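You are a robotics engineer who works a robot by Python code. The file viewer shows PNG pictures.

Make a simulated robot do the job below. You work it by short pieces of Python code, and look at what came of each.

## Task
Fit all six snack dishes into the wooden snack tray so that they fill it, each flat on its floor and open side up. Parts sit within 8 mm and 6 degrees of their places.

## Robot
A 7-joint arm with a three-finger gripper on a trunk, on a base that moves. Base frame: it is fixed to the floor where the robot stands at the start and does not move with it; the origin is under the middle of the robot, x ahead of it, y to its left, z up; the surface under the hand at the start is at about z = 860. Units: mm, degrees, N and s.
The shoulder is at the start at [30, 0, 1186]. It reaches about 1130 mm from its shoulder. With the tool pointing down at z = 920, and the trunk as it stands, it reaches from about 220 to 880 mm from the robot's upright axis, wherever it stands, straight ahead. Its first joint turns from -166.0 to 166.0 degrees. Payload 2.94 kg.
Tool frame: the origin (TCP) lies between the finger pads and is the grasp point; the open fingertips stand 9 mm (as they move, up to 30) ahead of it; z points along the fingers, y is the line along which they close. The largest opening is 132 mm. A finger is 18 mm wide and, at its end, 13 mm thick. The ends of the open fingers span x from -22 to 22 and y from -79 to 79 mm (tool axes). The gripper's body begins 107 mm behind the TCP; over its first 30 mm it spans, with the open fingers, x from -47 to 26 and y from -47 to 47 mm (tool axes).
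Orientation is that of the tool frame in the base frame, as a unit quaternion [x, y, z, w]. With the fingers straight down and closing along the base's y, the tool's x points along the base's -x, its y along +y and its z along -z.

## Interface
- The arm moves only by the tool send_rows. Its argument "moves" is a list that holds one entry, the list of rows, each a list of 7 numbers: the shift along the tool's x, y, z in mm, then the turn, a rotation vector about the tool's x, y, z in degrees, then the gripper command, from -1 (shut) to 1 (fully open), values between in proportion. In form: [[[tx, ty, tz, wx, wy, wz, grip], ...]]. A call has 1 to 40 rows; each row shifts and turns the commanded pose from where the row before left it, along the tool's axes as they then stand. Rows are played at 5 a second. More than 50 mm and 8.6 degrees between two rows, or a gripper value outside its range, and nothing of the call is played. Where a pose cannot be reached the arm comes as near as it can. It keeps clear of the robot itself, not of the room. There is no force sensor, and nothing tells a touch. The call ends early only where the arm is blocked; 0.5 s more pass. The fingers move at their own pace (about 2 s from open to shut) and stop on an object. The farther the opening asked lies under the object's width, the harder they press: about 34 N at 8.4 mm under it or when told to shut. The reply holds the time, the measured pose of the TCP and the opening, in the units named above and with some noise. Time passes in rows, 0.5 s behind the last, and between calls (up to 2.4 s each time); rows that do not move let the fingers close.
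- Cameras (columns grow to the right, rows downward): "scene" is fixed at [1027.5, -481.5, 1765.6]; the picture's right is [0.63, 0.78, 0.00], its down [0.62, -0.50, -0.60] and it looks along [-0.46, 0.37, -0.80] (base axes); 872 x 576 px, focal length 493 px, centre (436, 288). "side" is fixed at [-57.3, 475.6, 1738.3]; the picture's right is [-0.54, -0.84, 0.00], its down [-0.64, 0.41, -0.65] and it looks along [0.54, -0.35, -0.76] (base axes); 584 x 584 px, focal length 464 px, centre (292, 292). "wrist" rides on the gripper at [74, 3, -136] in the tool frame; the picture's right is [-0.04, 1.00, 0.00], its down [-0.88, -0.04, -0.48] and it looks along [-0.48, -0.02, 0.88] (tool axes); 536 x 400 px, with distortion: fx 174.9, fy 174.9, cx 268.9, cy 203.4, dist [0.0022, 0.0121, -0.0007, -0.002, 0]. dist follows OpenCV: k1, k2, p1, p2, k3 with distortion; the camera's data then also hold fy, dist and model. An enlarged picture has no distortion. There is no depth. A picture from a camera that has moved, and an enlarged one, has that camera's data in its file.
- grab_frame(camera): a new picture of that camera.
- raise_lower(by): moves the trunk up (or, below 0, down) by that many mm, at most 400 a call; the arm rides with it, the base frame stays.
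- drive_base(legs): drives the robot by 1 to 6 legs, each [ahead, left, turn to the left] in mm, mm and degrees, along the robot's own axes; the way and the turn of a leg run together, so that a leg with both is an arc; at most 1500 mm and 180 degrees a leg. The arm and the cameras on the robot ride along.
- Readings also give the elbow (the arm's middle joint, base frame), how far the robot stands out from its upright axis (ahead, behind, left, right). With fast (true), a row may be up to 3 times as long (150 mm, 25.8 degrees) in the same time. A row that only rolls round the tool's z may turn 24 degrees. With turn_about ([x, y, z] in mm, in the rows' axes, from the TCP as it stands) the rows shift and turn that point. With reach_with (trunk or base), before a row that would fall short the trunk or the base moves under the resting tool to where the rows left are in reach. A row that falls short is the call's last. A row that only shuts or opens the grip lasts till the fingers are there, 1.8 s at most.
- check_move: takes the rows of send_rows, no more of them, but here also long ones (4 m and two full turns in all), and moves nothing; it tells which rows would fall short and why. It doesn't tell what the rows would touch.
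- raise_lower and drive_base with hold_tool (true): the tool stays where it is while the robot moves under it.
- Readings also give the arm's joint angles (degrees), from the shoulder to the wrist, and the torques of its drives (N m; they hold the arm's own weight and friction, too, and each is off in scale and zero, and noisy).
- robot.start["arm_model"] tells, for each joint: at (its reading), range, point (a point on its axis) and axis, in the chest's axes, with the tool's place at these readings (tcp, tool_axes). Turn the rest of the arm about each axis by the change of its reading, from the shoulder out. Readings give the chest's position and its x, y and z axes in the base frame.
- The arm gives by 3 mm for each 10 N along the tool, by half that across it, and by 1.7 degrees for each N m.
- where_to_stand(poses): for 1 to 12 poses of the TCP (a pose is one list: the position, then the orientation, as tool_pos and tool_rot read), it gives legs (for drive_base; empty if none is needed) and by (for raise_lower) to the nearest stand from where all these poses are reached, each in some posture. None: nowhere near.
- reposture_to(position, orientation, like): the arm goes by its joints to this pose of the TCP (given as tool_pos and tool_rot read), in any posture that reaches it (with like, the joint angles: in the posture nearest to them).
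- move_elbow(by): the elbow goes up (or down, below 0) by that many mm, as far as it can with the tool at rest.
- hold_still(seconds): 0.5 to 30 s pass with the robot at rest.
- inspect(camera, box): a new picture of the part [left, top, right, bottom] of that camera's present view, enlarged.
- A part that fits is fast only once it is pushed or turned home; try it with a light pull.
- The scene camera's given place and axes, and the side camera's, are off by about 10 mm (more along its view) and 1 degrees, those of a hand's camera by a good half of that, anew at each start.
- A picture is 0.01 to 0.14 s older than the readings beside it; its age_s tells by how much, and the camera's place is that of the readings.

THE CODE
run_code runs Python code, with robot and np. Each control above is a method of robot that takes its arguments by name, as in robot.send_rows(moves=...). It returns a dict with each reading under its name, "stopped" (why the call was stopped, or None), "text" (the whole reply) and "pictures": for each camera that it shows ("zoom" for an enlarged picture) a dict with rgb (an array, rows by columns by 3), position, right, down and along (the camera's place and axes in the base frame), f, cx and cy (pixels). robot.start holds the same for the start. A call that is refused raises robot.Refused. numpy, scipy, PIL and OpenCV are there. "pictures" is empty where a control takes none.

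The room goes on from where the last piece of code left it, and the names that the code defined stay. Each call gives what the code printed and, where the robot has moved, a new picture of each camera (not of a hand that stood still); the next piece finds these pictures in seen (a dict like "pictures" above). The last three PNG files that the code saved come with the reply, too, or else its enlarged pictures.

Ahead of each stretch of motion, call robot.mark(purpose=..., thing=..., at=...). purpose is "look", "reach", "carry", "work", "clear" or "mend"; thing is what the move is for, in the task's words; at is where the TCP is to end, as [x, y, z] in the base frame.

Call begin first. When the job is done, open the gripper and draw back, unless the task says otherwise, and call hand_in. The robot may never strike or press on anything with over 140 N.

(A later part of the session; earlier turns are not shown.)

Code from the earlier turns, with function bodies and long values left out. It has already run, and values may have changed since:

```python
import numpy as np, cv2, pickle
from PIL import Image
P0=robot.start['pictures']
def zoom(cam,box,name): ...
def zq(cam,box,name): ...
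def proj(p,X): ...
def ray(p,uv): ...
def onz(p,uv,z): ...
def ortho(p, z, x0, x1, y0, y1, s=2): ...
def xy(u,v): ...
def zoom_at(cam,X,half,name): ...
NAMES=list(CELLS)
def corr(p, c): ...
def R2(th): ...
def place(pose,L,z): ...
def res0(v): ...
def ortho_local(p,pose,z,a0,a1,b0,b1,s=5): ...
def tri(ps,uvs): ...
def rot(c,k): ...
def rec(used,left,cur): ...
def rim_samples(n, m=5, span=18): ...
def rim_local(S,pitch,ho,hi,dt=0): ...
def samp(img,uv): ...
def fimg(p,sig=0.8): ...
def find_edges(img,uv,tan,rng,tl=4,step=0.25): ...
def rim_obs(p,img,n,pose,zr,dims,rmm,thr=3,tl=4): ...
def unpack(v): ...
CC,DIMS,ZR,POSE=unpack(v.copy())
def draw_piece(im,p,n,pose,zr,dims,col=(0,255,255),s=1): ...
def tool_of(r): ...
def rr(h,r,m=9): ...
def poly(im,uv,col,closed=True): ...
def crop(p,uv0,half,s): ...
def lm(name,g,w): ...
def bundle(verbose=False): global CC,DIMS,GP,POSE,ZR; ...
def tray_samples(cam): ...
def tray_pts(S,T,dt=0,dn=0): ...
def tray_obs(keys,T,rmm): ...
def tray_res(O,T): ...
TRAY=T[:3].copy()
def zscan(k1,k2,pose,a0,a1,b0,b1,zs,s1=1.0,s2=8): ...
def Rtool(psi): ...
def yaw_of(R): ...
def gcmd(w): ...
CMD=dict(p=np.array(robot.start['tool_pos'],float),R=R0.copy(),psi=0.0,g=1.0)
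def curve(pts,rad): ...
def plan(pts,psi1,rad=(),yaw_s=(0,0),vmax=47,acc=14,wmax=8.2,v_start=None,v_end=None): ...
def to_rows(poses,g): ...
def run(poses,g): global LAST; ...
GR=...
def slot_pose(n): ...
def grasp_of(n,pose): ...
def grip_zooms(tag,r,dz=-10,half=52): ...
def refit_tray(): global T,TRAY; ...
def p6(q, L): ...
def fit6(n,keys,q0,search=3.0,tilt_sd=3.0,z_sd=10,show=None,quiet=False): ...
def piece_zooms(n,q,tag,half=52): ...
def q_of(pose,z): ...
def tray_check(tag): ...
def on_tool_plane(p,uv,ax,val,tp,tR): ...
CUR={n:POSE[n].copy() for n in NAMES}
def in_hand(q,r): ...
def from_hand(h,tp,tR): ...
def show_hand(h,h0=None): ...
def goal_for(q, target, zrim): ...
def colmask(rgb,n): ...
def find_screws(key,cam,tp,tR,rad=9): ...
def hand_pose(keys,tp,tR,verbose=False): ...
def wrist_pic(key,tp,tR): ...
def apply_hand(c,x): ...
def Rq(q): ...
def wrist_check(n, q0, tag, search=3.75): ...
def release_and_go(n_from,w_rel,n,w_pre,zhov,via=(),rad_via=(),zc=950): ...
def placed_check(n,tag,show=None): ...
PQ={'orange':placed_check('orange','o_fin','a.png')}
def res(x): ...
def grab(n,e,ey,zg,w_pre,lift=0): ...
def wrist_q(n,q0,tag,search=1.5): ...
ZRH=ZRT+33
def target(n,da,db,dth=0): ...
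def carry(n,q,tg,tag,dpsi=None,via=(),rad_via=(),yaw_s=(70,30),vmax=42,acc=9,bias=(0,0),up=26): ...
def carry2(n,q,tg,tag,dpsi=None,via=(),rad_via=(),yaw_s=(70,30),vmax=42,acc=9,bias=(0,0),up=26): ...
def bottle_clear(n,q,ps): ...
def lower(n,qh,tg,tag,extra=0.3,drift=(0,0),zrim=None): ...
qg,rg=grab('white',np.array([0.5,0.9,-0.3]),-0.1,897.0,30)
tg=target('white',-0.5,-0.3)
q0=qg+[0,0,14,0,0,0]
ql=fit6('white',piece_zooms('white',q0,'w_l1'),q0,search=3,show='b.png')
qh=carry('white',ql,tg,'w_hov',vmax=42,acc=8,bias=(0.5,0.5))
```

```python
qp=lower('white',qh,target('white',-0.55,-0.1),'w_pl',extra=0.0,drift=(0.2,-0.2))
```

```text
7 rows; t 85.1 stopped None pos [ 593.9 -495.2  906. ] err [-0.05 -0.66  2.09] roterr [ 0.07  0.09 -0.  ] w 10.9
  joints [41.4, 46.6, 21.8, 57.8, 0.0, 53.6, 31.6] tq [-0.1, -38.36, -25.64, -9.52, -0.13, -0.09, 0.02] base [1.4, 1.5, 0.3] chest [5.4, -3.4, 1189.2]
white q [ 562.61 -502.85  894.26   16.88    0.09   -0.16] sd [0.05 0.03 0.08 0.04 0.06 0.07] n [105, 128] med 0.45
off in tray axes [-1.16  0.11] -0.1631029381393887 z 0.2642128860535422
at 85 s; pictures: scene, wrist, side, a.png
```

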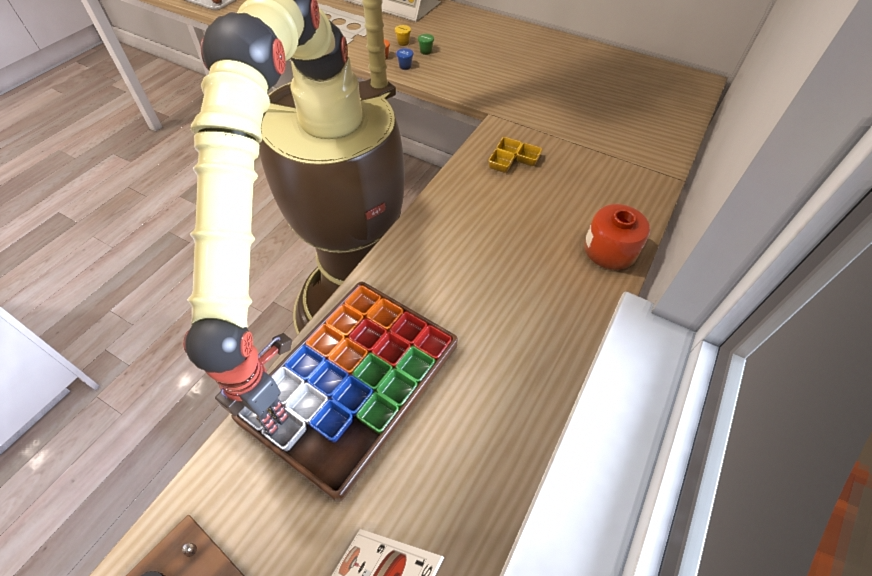

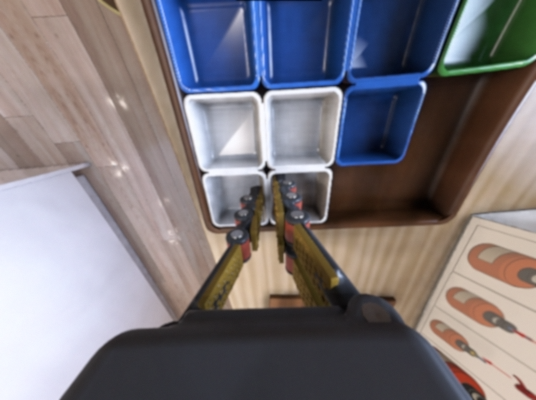

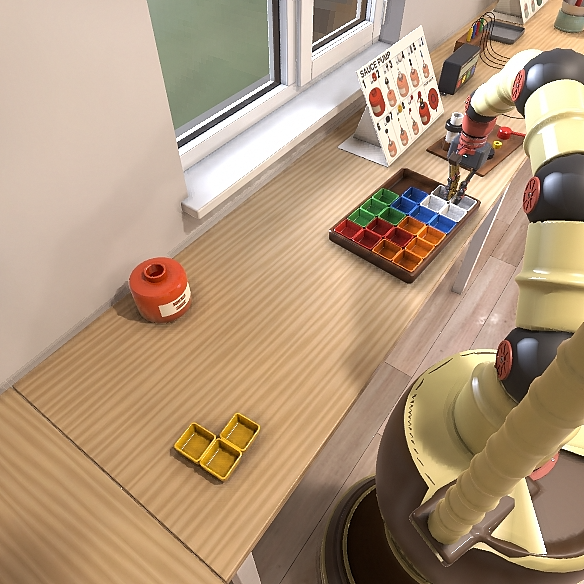

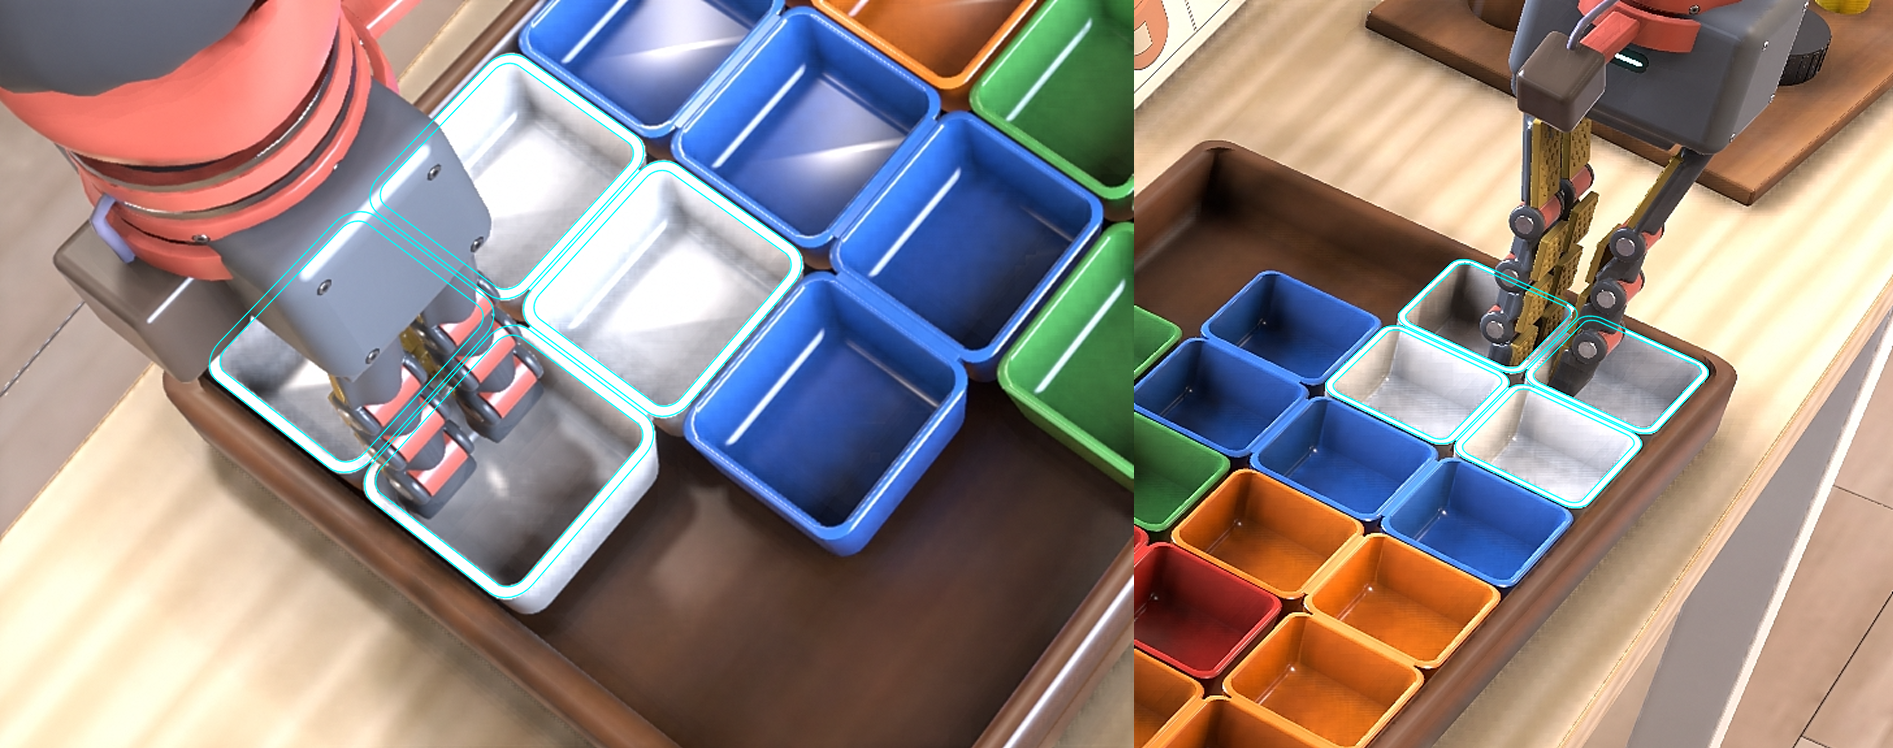

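```python
r=release_and_go('white',30,'yellow',30,926)
e,ey=wrist_check('yellow',q_of(CUR['yellow'],ZR),'y_pre')
for cam in ('scene','side'): zoom_at(cam,CMD['p']+[0,0,70],64,cam+'_y_pre')
try: eh=hand_pose([('scene_y_pre','scene'),('side_y_pre','side')],CMD['p'],CMD['R'],True)
except Exception as ex: print('no screws',ex)
PQ['white']=placed_check('white','w_fin','a.png')
for n in ('blue','green'): PQ[n]=placed_check(n,n+'_fin')
T2=tray_check('tc')
```

```text
1 rows; t 86.1 stopped None pos [ 591.2 -495.1  903.5] err [-2.75 -0.56 -0.41] roterr [ 0.04  0.25 -0.  ] w 30.2
  joints [41.4, 46.6, 21.8, 57.9, -0.1, 53.5, 31.6] tq [-0.15, -39.45, -26.98, -10.13, -0.08, -0.04, 0.03] base [1.4, 1.5, 0.3] chest [5.4, -3.6, 1189.2]
27 rows; t 92.6 stopped None pos [312.4 417.3 924.9] err [ 1.43 -1.16 -1.1 ] roterr [-0.12 -0.19  0.04] w 30.2
  joints [-56.0, 11.5, 38.2, 97.9, -0.2, 32.2, 120.3] tq [-0.18, -25.12, -21.86, -7.61, -0.13, -0.12, 0.06] base [1.4, 1.5, 0.3] chest [3.7, 4.9, 1189.0]
yellow q [283.21 404.86 887.8   25.82   0.01   0.  ] sd [0.1  0.11 0.37 0.09 0.1  0.1 ] n [71] med 0.51
  hand-cmd by wrist [ 0.75  0.53 -1.79] yaw 0.03
4 screws; hand-cmd [-0.65  0.84  2.18 -0.08 -0.05  0.  ] rms 0.26 ['-_+_0', '-_+_1', '-_-_0', '-_-_1']
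white q [ 562.56 -502.69  894.06   16.88    0.03   -0.3 ] sd [0.13 0.03 0.28 0.05 0.14 0.1 ] n [140, 6] med 0.51
   white off in tray axes [-1.16  0.28] -0.16 z 0.06
blue q [ 527.57 -387.76  894.39   16.93    0.32    0.11] sd [0.06 0.05 0.09 0.03 0.13 0.07] n [168, 32] med 0.58
   blue off in tray axes [-0.93  0.39] -0.11 z 0.39
green q [ 683.3  -277.76  893.99   17.02    0.03    0.04] sd [0.06 0.04 0.16 0.04 0.09 0.12] n [169, 14] med 0.34
   green off in tray axes [ 0.18 -0.09] -0.02 z -0.01
tray shift [-0.05 -0.1  -0.03] n 92 med 0.019393123958739704
at 93 s; pictures: scene, wrist, side, w.png, a.png
```

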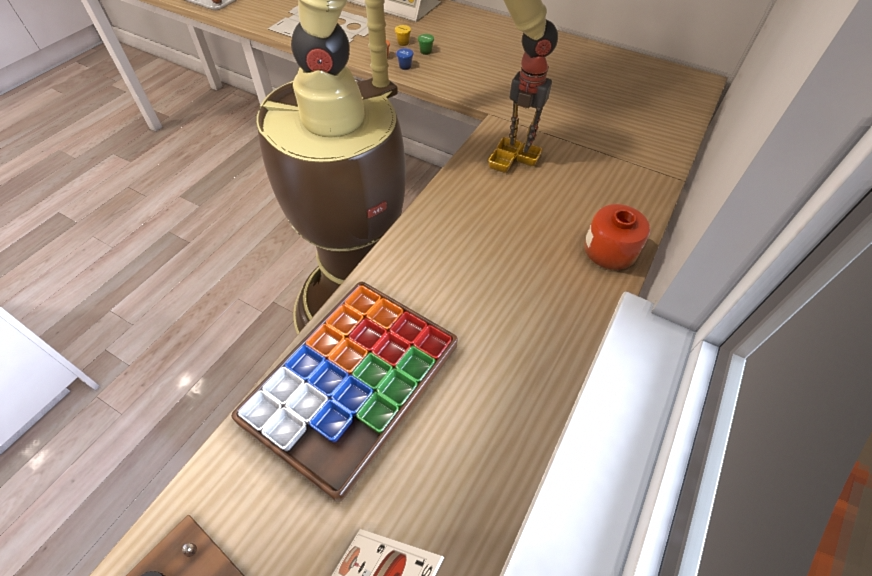

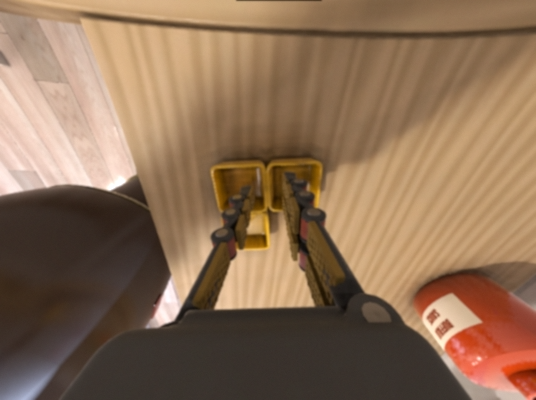

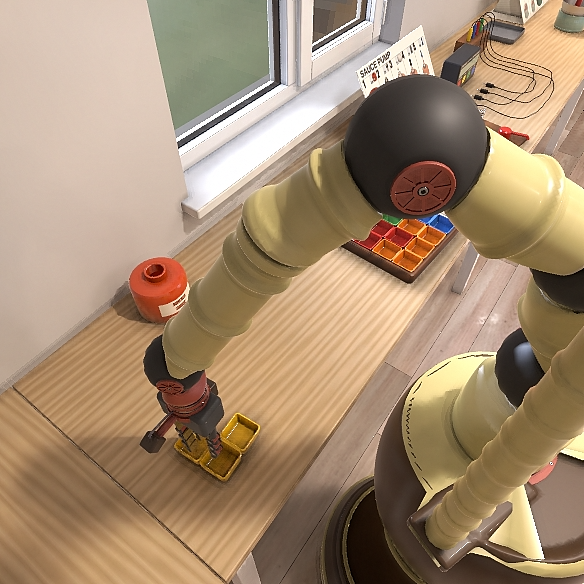

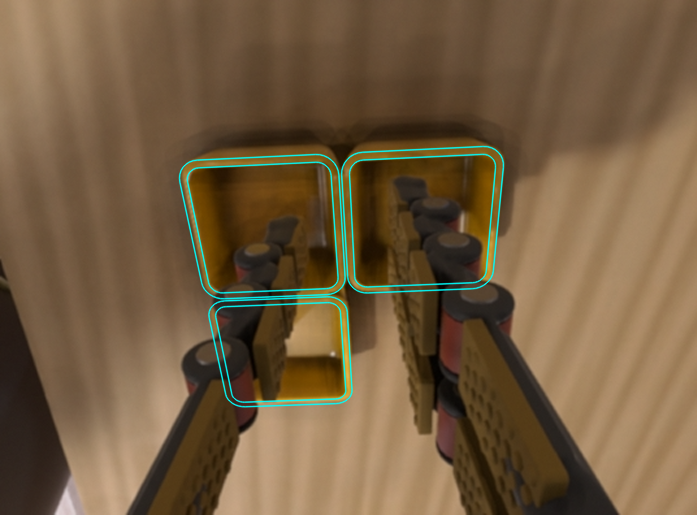

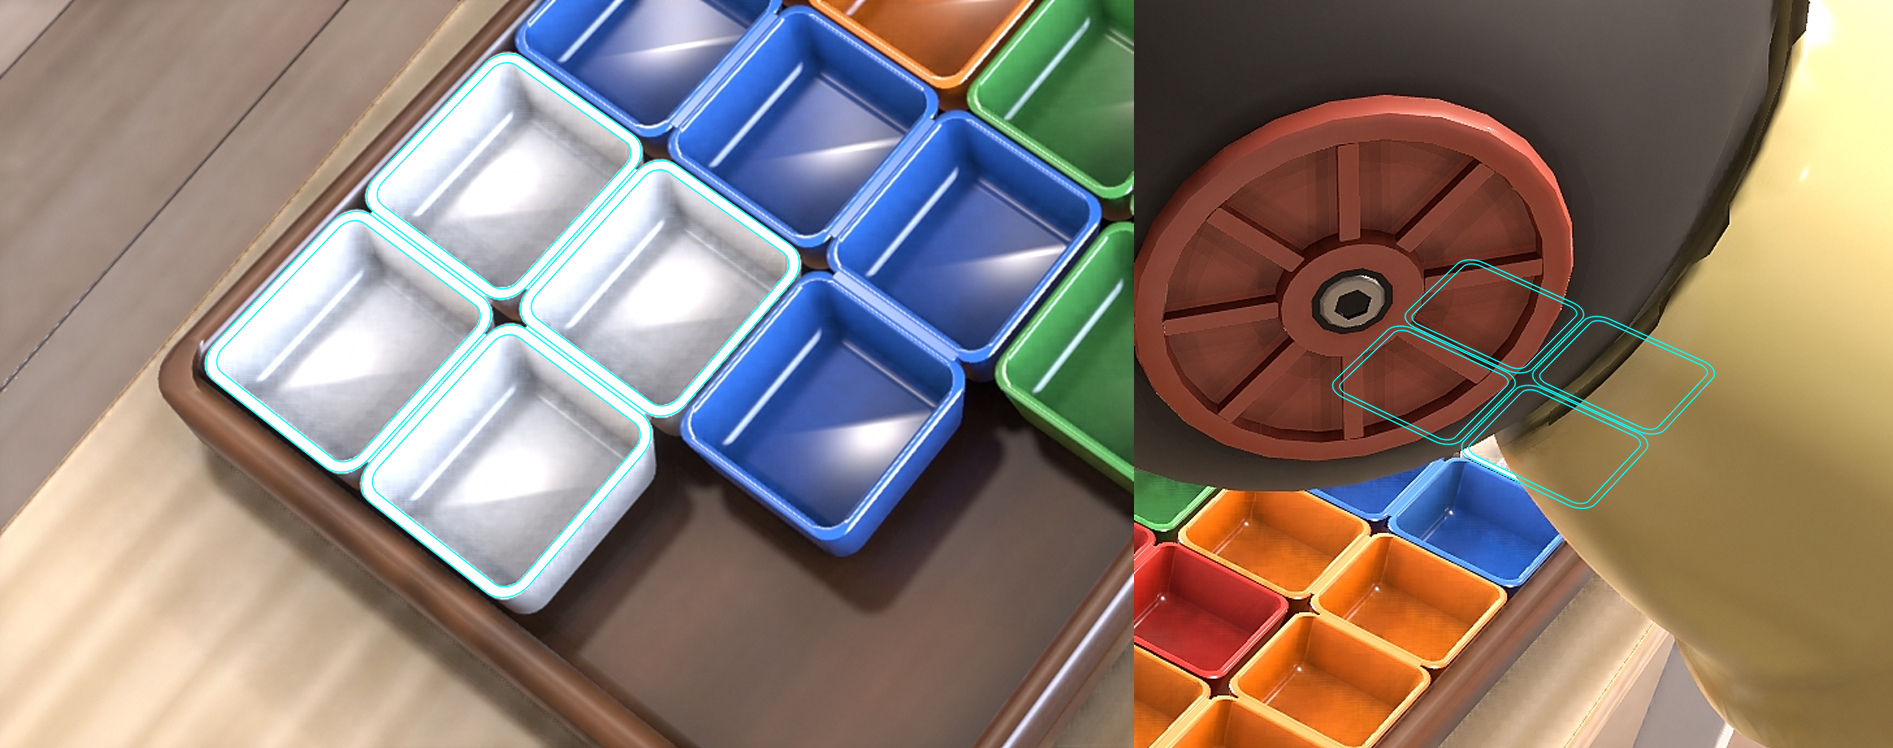

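```python
qg,rg=grab('yellow',np.array([0.2,0.4,-0.4]),0,897.0,30)
assert 9<rg['width']<12.5
tg=target('yellow',-0.3,-0.15)
robot.mark(purpose='carry',thing='yellow snack dish',at=[*map(float,grasp_of('yellow',tg)[0]),905.])
r=run(plan([CMD['p']+[0,0,14]],CMD['psi'],vmax=8,acc=6),-1)
q0=qg+[0,0,14,0,0,0]
ql=fit6('yellow',piece_zooms('yellow',q0,'y_l1'),q0,search=3,show='b.png')
print(r['text'])
```

```text
6 rows; t 94.9 stopped None pos [312.1 417.8 897.5] err [ 1.33 -0.26  0.1 ] roterr [-0.22 -0.13  0.04] w 10.9
  joints [-56.1, 14.0, 39.5, 96.8, -0.3, 29.5, 120.5] tq [-0.52, -26.13, -21.64, -6.53, -0.21, -0.14, 0.1] base [1.4, 1.5, 0.3] chest [3.7, 5.1, 1189.0]
[283.97 405.38 886.    25.85   0.     0.  ]
yellow q [284.46 405.57 886.09  25.75   0.08   0.08] sd [0.04 0.04 0.07 0.05 0.09 0.09] n [99, 95] med 0.58
4 rows; t 96.0 stopped None pos [311.2 417.3 911.5] err [ 0.43 -0.76  0.1 ] roterr [-0.22 -0.13  0.04] w 10.9
  joints [-56.1, 12.7, 38.9, 97.5, -0.2, 30.8, 120.3] tq [-0.01, -25.91, -22.12, -7.11, -0.13, 0.04, 0.02] base [1.4, 1.5, 0.3] chest [3.7, 5.1, 1189.0]
yellow q [284.   404.52 899.9   25.77   0.06   0.16] sd [0.04 0.04 0.07 0.05 0.07 0.09] n [101, 101] med 0.57
t: 96.0
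tool_pos: [311.2, 417.3, 911.5]
tool_rot: [0.531, 0.848, -0.001, 0.002]
width: 10.9
joint angles: [-56.1, 12.7, 38.9, 97.5, -0.2, 30.8, 120.3]
joint torques: [-0.01, -25.91, -22.12, -7.11, -0.13, 0.04, 0.02]
elbow: [170.0, 208.7, 1514.6]
joints allow a turn about the tool's z of: [50.0, -290.0]
trunk travel left (down, up): [-255.0, 285.0]
robot x, y, heading: [1.4, 1.5, 0.3]
stands out: [374.0, 270.0, 509.0, 270.0]
chest position: [3.7, 5.1, 1189.0]
chest axes: [[1.0, 0.0, -0.0027], [0.0, 1.0, -0.0042], [0.0027, 0.0042, 1.0]]
at 96 s; pictures: scene, wrist, side, a.png, b.png
```

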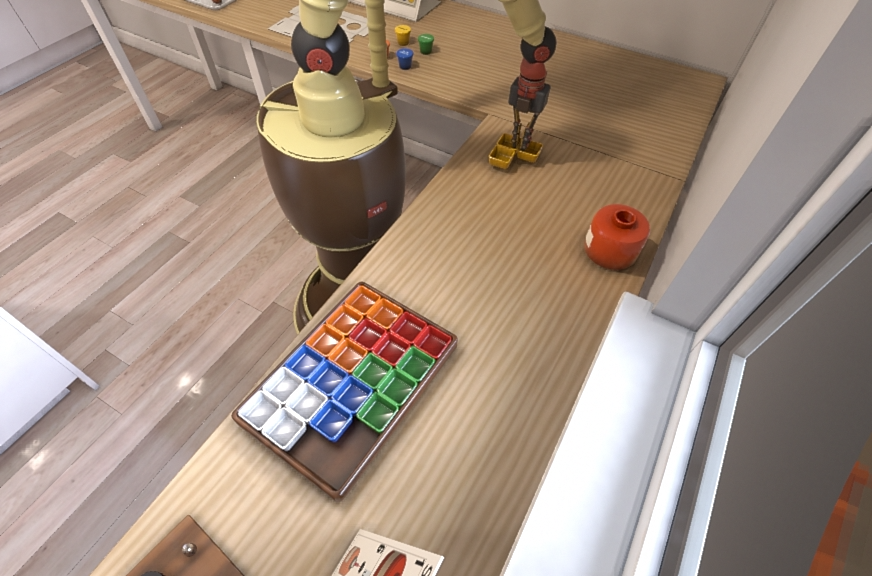

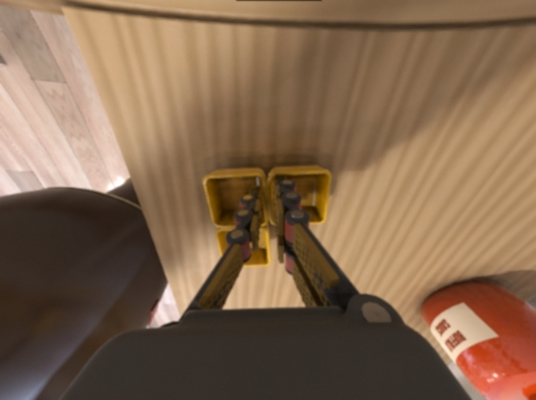

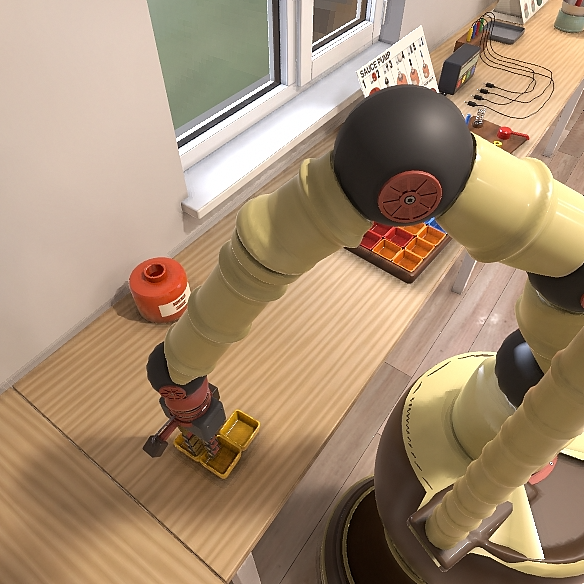

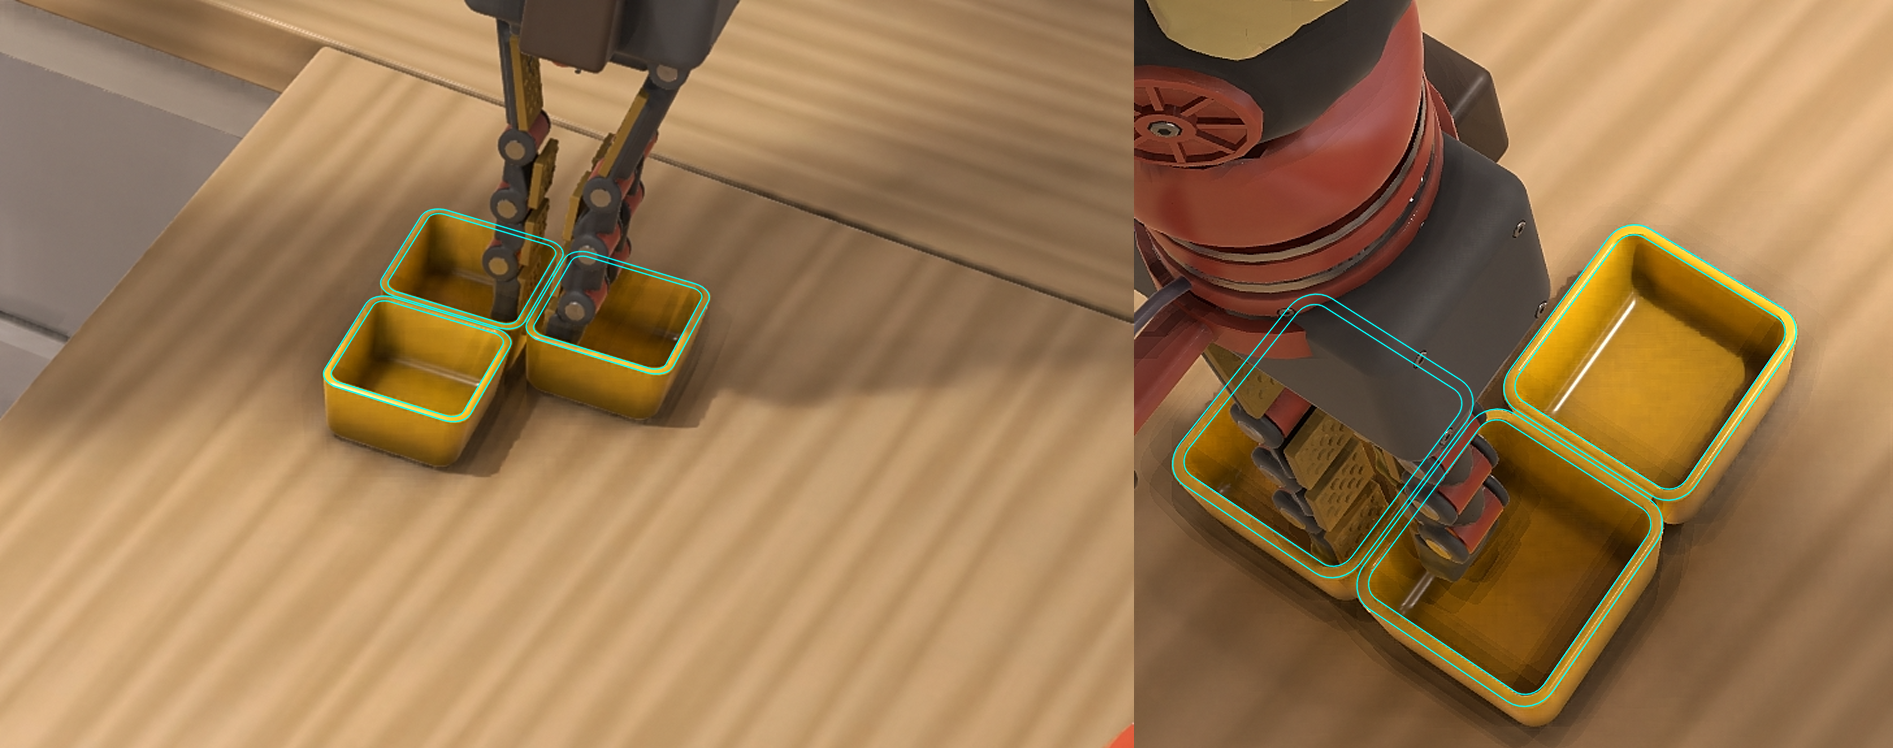

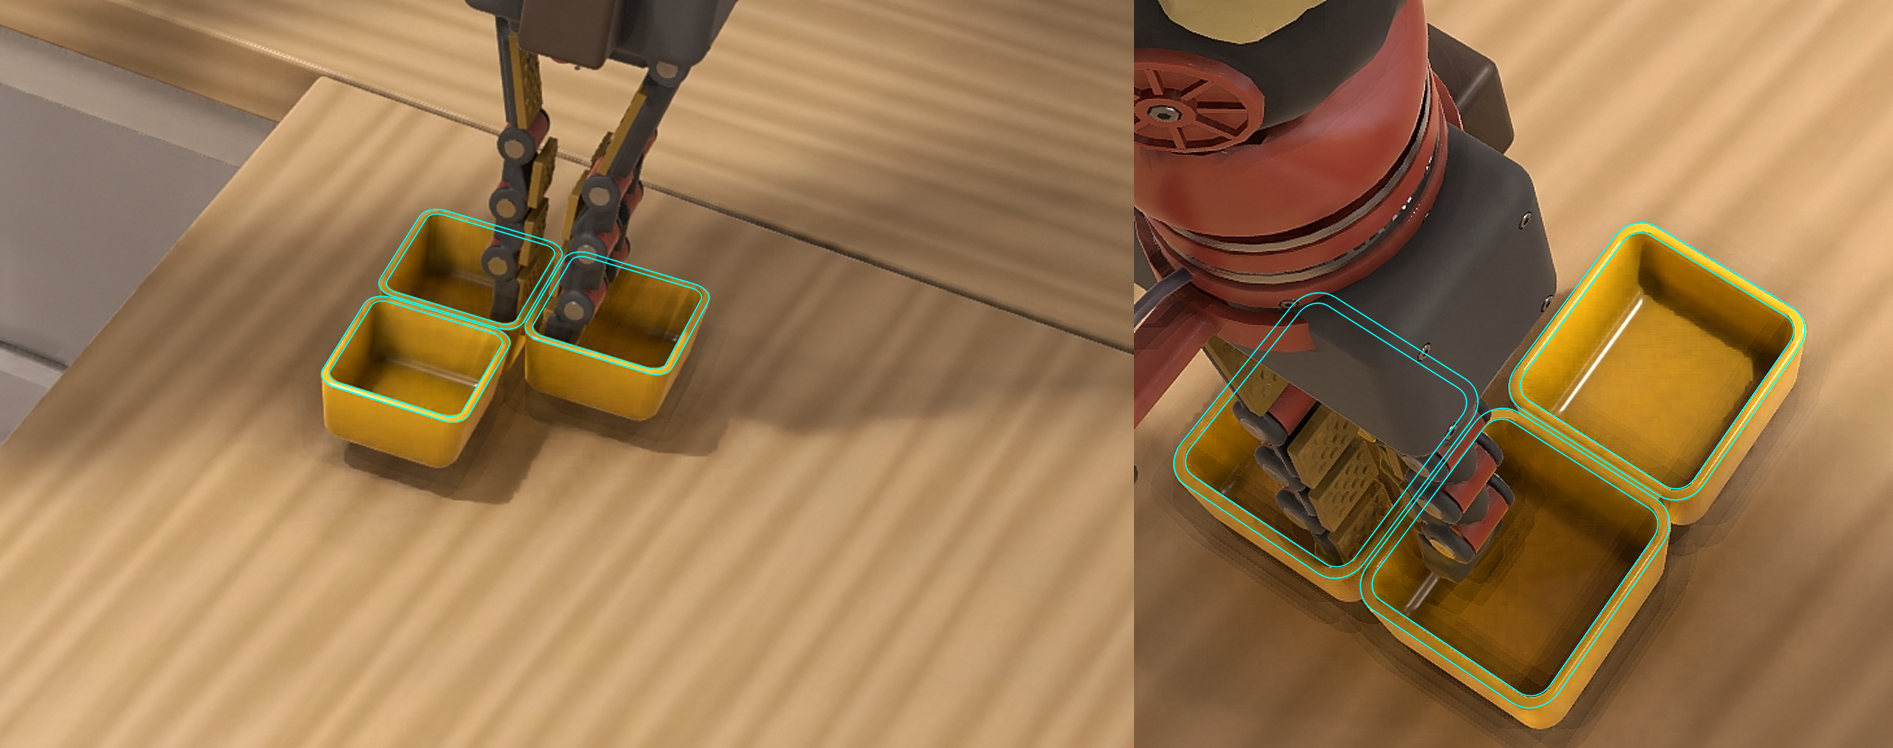

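```python
g1,psi1=goal_for(ql,tg,ZRH); print(g1,psi1,CMD['psi']); zc=g1[2]+26
ps=plan([np.r_[CMD['p'][:2],zc],np.r_[g1[:2],zc],g1],psi1,rad=[(24,45),(60,22)],yaw_s=(50,50),vmax=42,acc=8)
t=robot.check_move(moves=[to_rows(ps,-1)[0]])['text']; print(len(ps),t); assert t.startswith('every row') and 160<psi1-CMD['psi']<180
qh=carry('yellow',ql,tg,'y_hov',dpsi=171,yaw_s=(50,50),vmax=42,acc=8,bias=(0.5,0))
```

```text
[ 707.12 -459.4   938.5 ] 107.12772102625311 -64.14968443281984
33 every row is in reach
33 rows; t 103.8 stopped None pos [ 706.4 -461.9  939.9] err [-1.22 -2.5   1.4 ] roterr [ 0.16  0.02 -0.13] w 10.9
  joints [34.4, 58.7, 12.5, 42.2, 0.1, 66.3, -141.5] tq [0.18, -43.67, -29.26, -12.26, -0.06, 0.04, 0.01] base [1.4, 1.5, 0.3] chest [7.0, -3.8, 1189.4]
[ 735.63 -450.08  927.    197.04    0.      0.  ]
yellow q [ 731.3  -449.76  928.14  197.61    0.03   -0.07] sd [0.08 0.08 0.11 0.09 0.1  0.12] n [27, 61] med 0.43
off target in tray axes [-4.05  1.57] 0.567260977555037
at 104 s; pictures: scene, wrist, side, a.png
```

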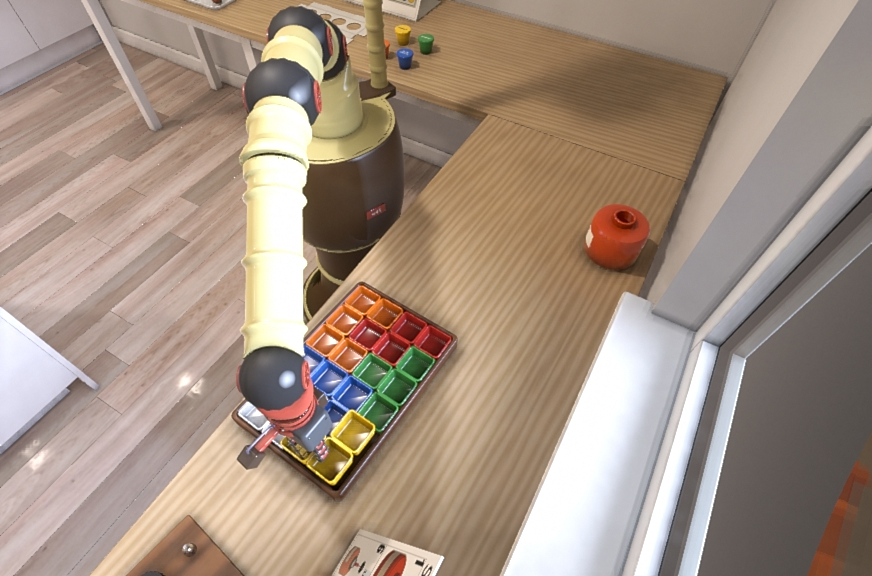

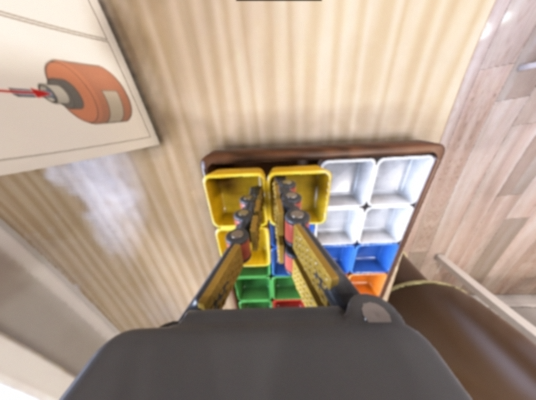

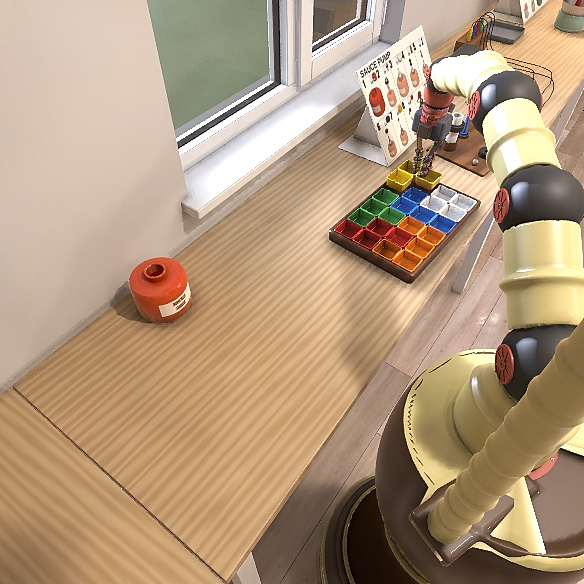

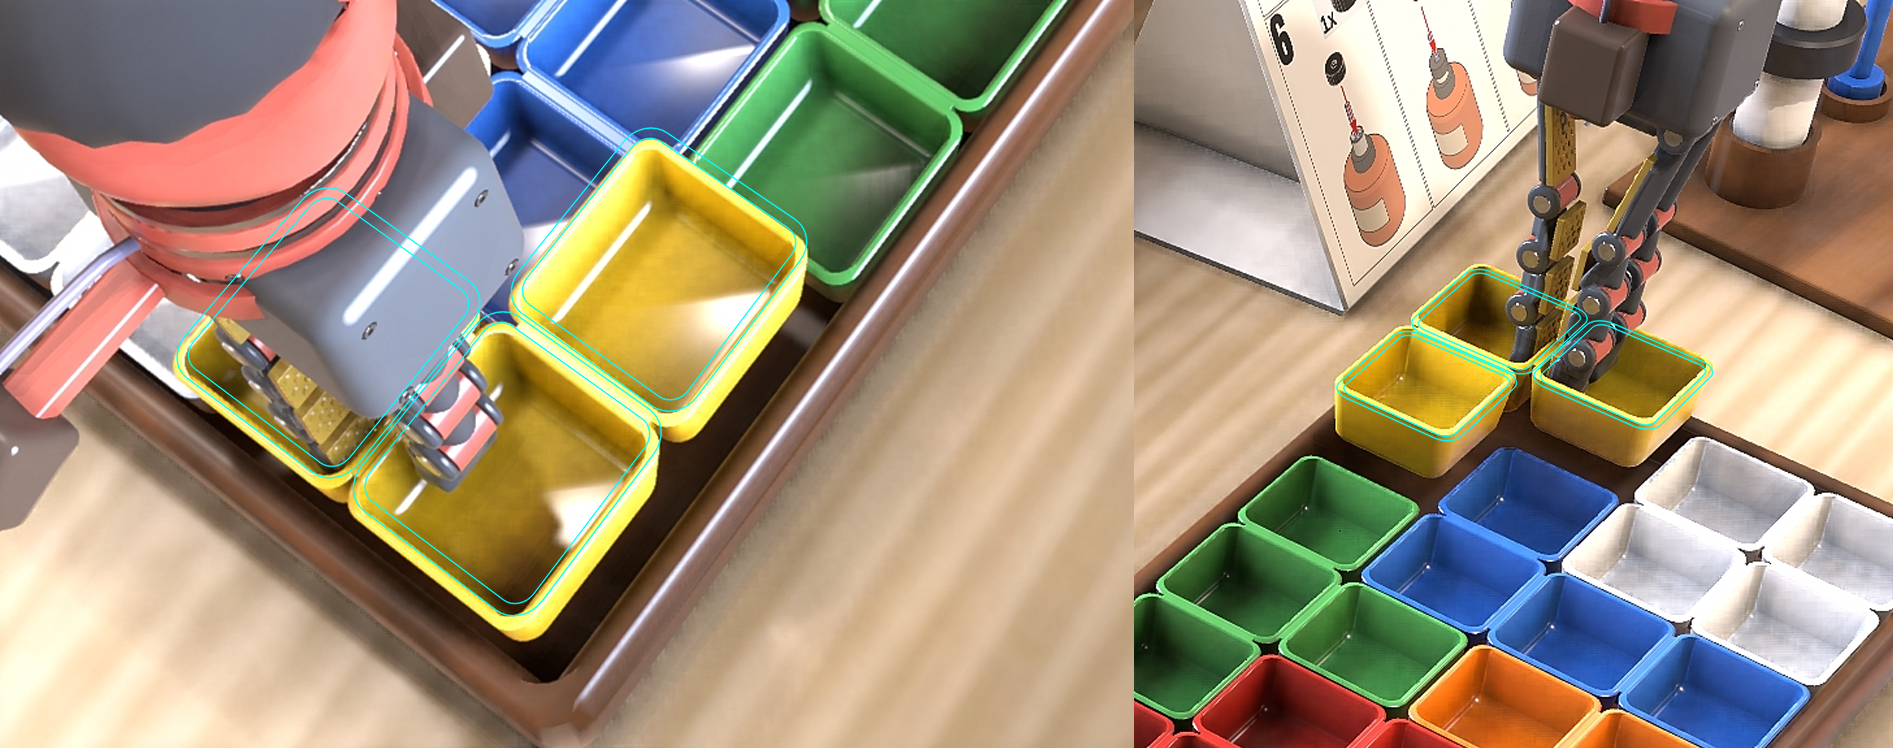

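```python
_cm2=colmask
def colmask(rgb,n):
    if n=='yellow':
        hsv=cv2.cvtColor(rgb,cv2.COLOR_RGB2HSV).astype(float); h,s,v=hsv[...,0]*2,hsv[...,1]/255,hsv[...,2]/255
        return (h>42)&(h<68)&(s>0.35)&(v>0.7)
    return _cm2(rgb,n)
qh=fit6('yellow',[('scene_y_hov','scene'),('side_y_hov','side')],q_of(tg,ZRH)+[-1,-1,0,0,0,0],search=3,show='a.png')
print('off target in tray axes',R2(-TRAY[2])@(qh[:2]-tg[:2]),(qh[3]-tg[2]+180)%360-180)
eh=hand_pose([('scene_y_hov','scene'),('side_y_hov','side')],CMD['p'],CMD['R'],True)
```

```text
yellow q [ 733.82 -451.96  929.01  196.88   -0.45   -0.01] sd [0.06 0.04 0.09 0.05 0.08 0.1 ] n [66, 105] med 0.46
off target in tray axes [-2.28 -1.26] -0.1589149756034942
4 screws; hand-cmd [-2.6  -1.85  1.88 -0.01  0.03  0.12] rms 0.53 ['-_+_0', '+_+_0', '+_-_0', '+_-_1']
at 104 s; pictures: a.png
```

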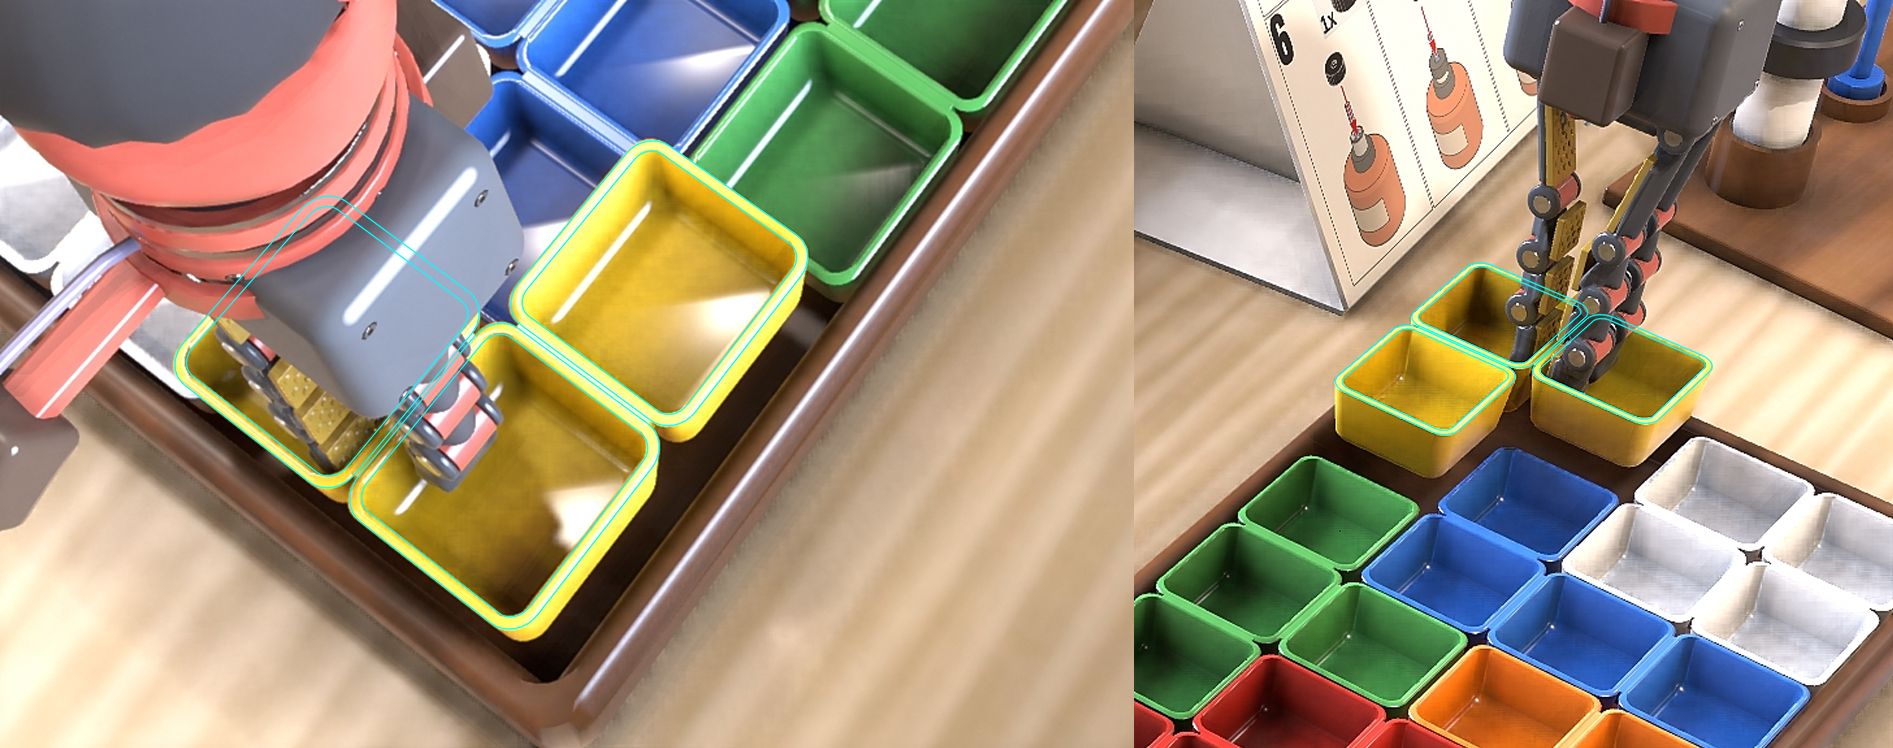

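```python
qp=lower('yellow',qh,target('yellow',-0.3,-0.15),'y_pl',extra=0.0,drift=(0.6,0.6))
```

```text
7 rows; t 105.5 stopped None pos [ 707.1 -458.7  905.1] err [-1.75 -0.5   1.62] roterr [ 0.25 -0.04 -0.45] w 10.9
  joints [34.4, 60.7, 13.3, 41.7, 0.4, 64.0, -141.5] tq [-0.05, -42.43, -26.95, -10.44, -0.42, -0.27, 0.06] base [1.4, 1.5, 0.3] chest [6.9, -3.8, 1189.4]
yellow q [ 734.43 -449.68  894.3   196.97   -0.14   -0.15] sd [0.05 0.04 0.08 0.05 0.07 0.1 ] n [81, 113] med 0.43
off in tray axes [-1.33  0.58] -0.07626499313076351 z 0.30076483271682264
at 106 s; pictures: scene, wrist, side, a.png
```

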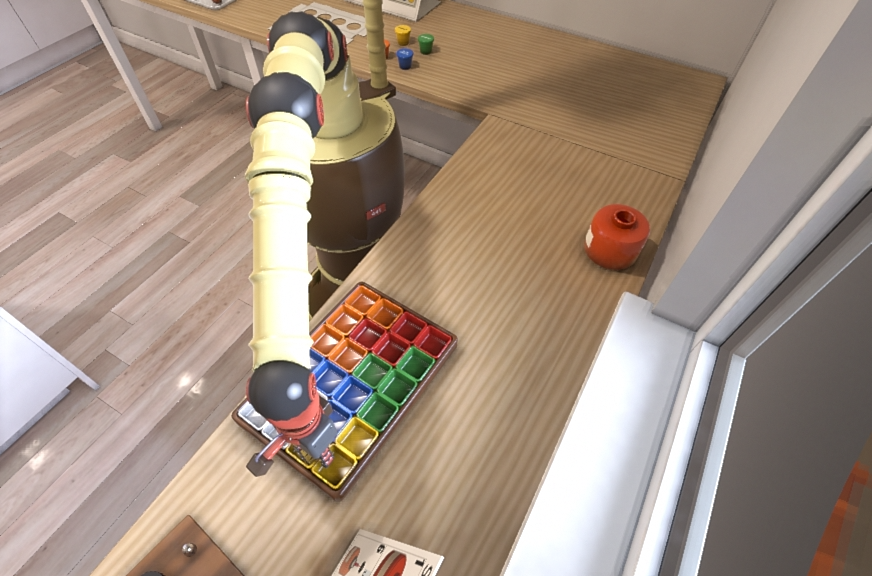

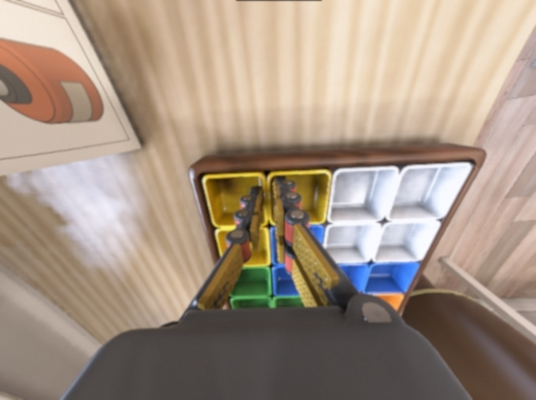

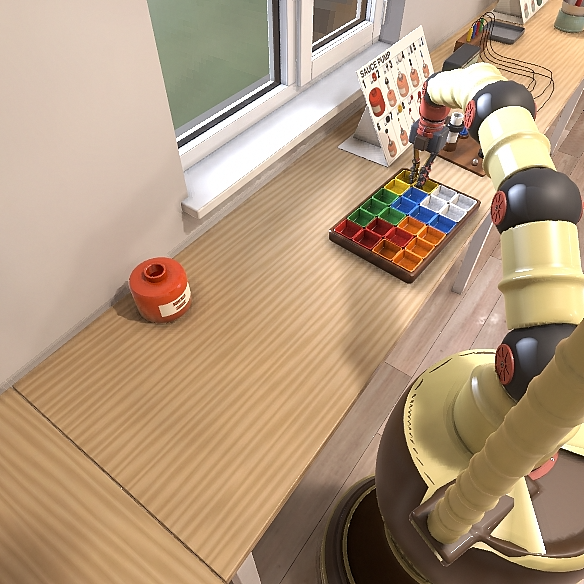

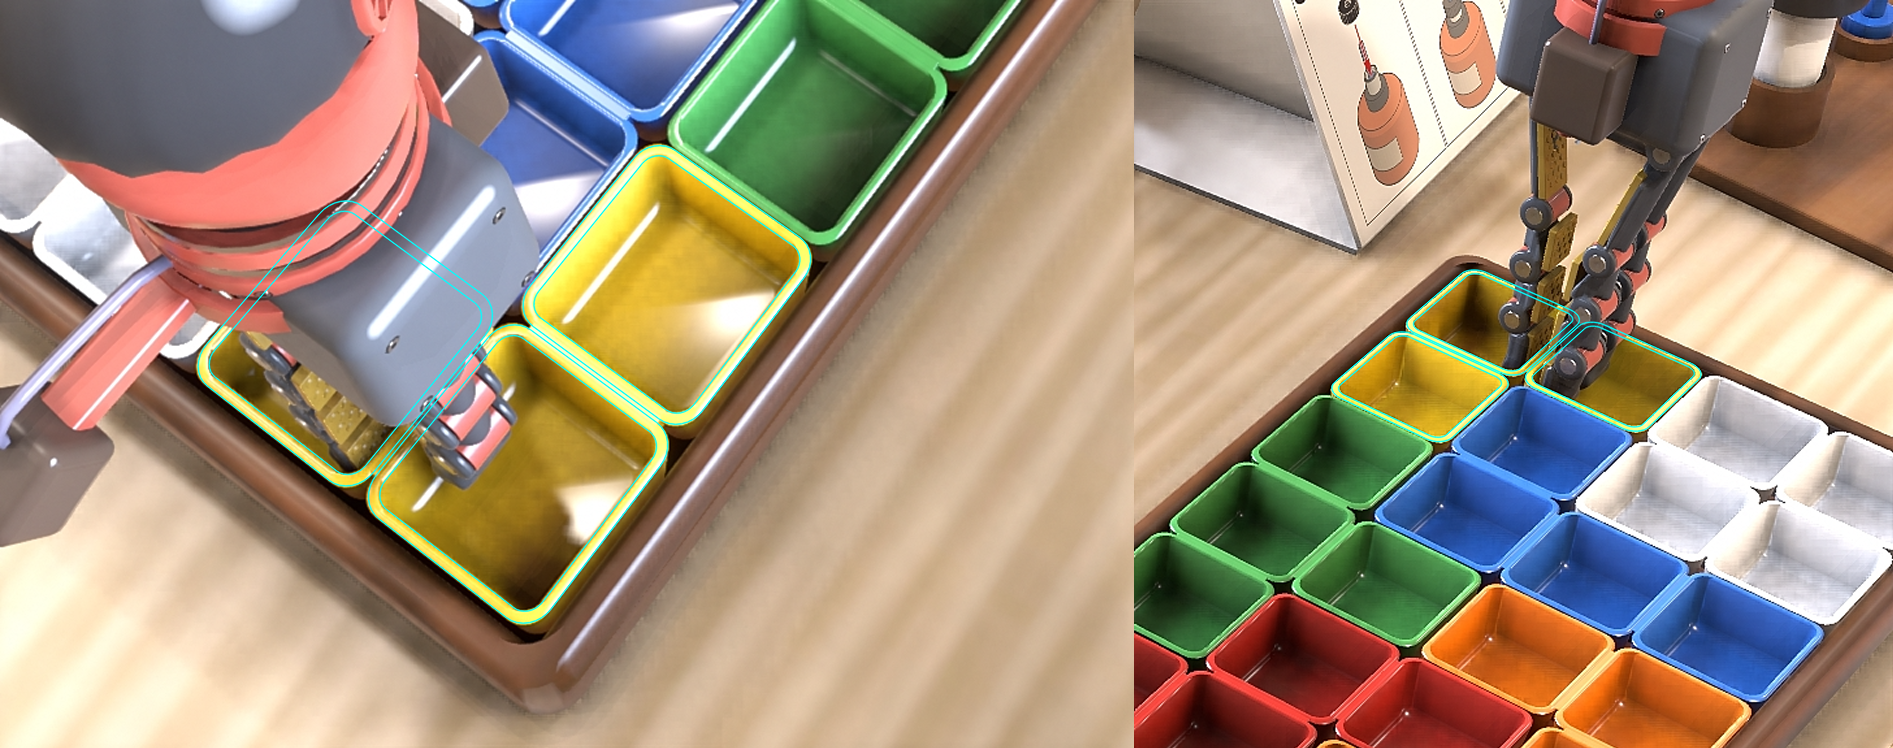

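```python
p0=CMD['p'].copy(); end=np.array([545,-365,1085.])
robot.mark(purpose='clear',thing='yellow snack dish',at=[float(x) for x in end])
ps=plan([np.r_[p0[:2],990],end],CMD['psi'],rad=[(55,70)],yaw_s=(0,0),vmax=40,acc=10)
gs=[gcmd(30) if p[2]<950 else 1.0 for p,_ in ps]
r=run([(p0,CMD['psi'])]+ps,[gcmd(30)]+gs)
for n in NAMES: PQ[n]=placed_check(n,n+'_end')
T2=tray_check('td')
p=zq('scene',[220,270,470,510],'end_scene'); Image.fromarray(p['rgb']).save('a.png')
p=zq('side',[320,150,490,300],'end_side'); Image.fromarray(p['rgb']).save('b.png')
d=np.abs(robot.grab_frame(camera='scene')['pictures']['scene']['rgb'].astype(int)-P0['scene']['rgb']).clip(0,85)*3
Image.fromarray(d.astype(np.uint8)).save('c.png')
```

```text
13 rows; t 108.9 stopped None pos [ 543.4 -367.1 1085.6] err [-1.6 -2.1  0.6] roterr [-0.16 -0.02 -0.29] w 131.7
  joints [35.7, 18.3, 24.3, 79.3, 0.0, 57.8, -142.6] tq [-0.74, -29.33, -24.55, -10.78, -0.3, 0.09, 0.13] base [1.4, 1.5, 0.3] chest [4.5, -1.3, 1189.5]
green q [ 683.28 -277.75  894.19   17.01   -0.06   -0.15] sd [0.03 0.03 0.04 0.03 0.04 0.06] n [165, 181] med 0.37
   green off in tray axes [ 0.16 -0.07] -0.04 z 0.19
orange q [ 492.36 -273.64  894.09   17.05   -0.13    0.01] sd [0.06 0.09 0.09 0.04 0.05 0.07] n [56, 194] med 0.62
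   orange off in tray axes [-1.14 -0.19] 0.01 z 0.09
red q [ 609.07 -237.78  894.22  107.48   -0.26   -0.25] sd [0.04 0.04 0.06 0.04 0.05 0.06] n [125, 181] med 0.43
   red off in tray axes [ 0.93 -0.12] 0.44 z 0.22
white q [ 562.45 -502.72  894.08   16.91   -0.02   -0.01] sd [0.04 0.03 0.07 0.04 0.06 0.07] n [140, 123] med 0.47
   white off in tray axes [-1.28  0.28] -0.13 z 0.08
yellow q [ 734.45 -449.95  894.19  196.91   -0.05   -0.13] sd [0.04 0.04 0.06 0.04 0.06 0.09] n [103, 125] med 0.39
   yellow off in tray axes [-1.4   0.32] -0.13 z 0.19
blue q [ 527.55 -387.94  894.38   17.02   -0.09    0.01] sd [0.03 0.05 0.06 0.03 0.06 0.04] n [169, 167] med 0.43
   blue off in tray axes [-1.    0.23] -0.02 z 0.38
tray shift [-0.08 -0.13 -0.01] n 186 med 0.05037475160542124
at 109 s; pictures: scene, wrist, side, a.png, b.png, c.png
```

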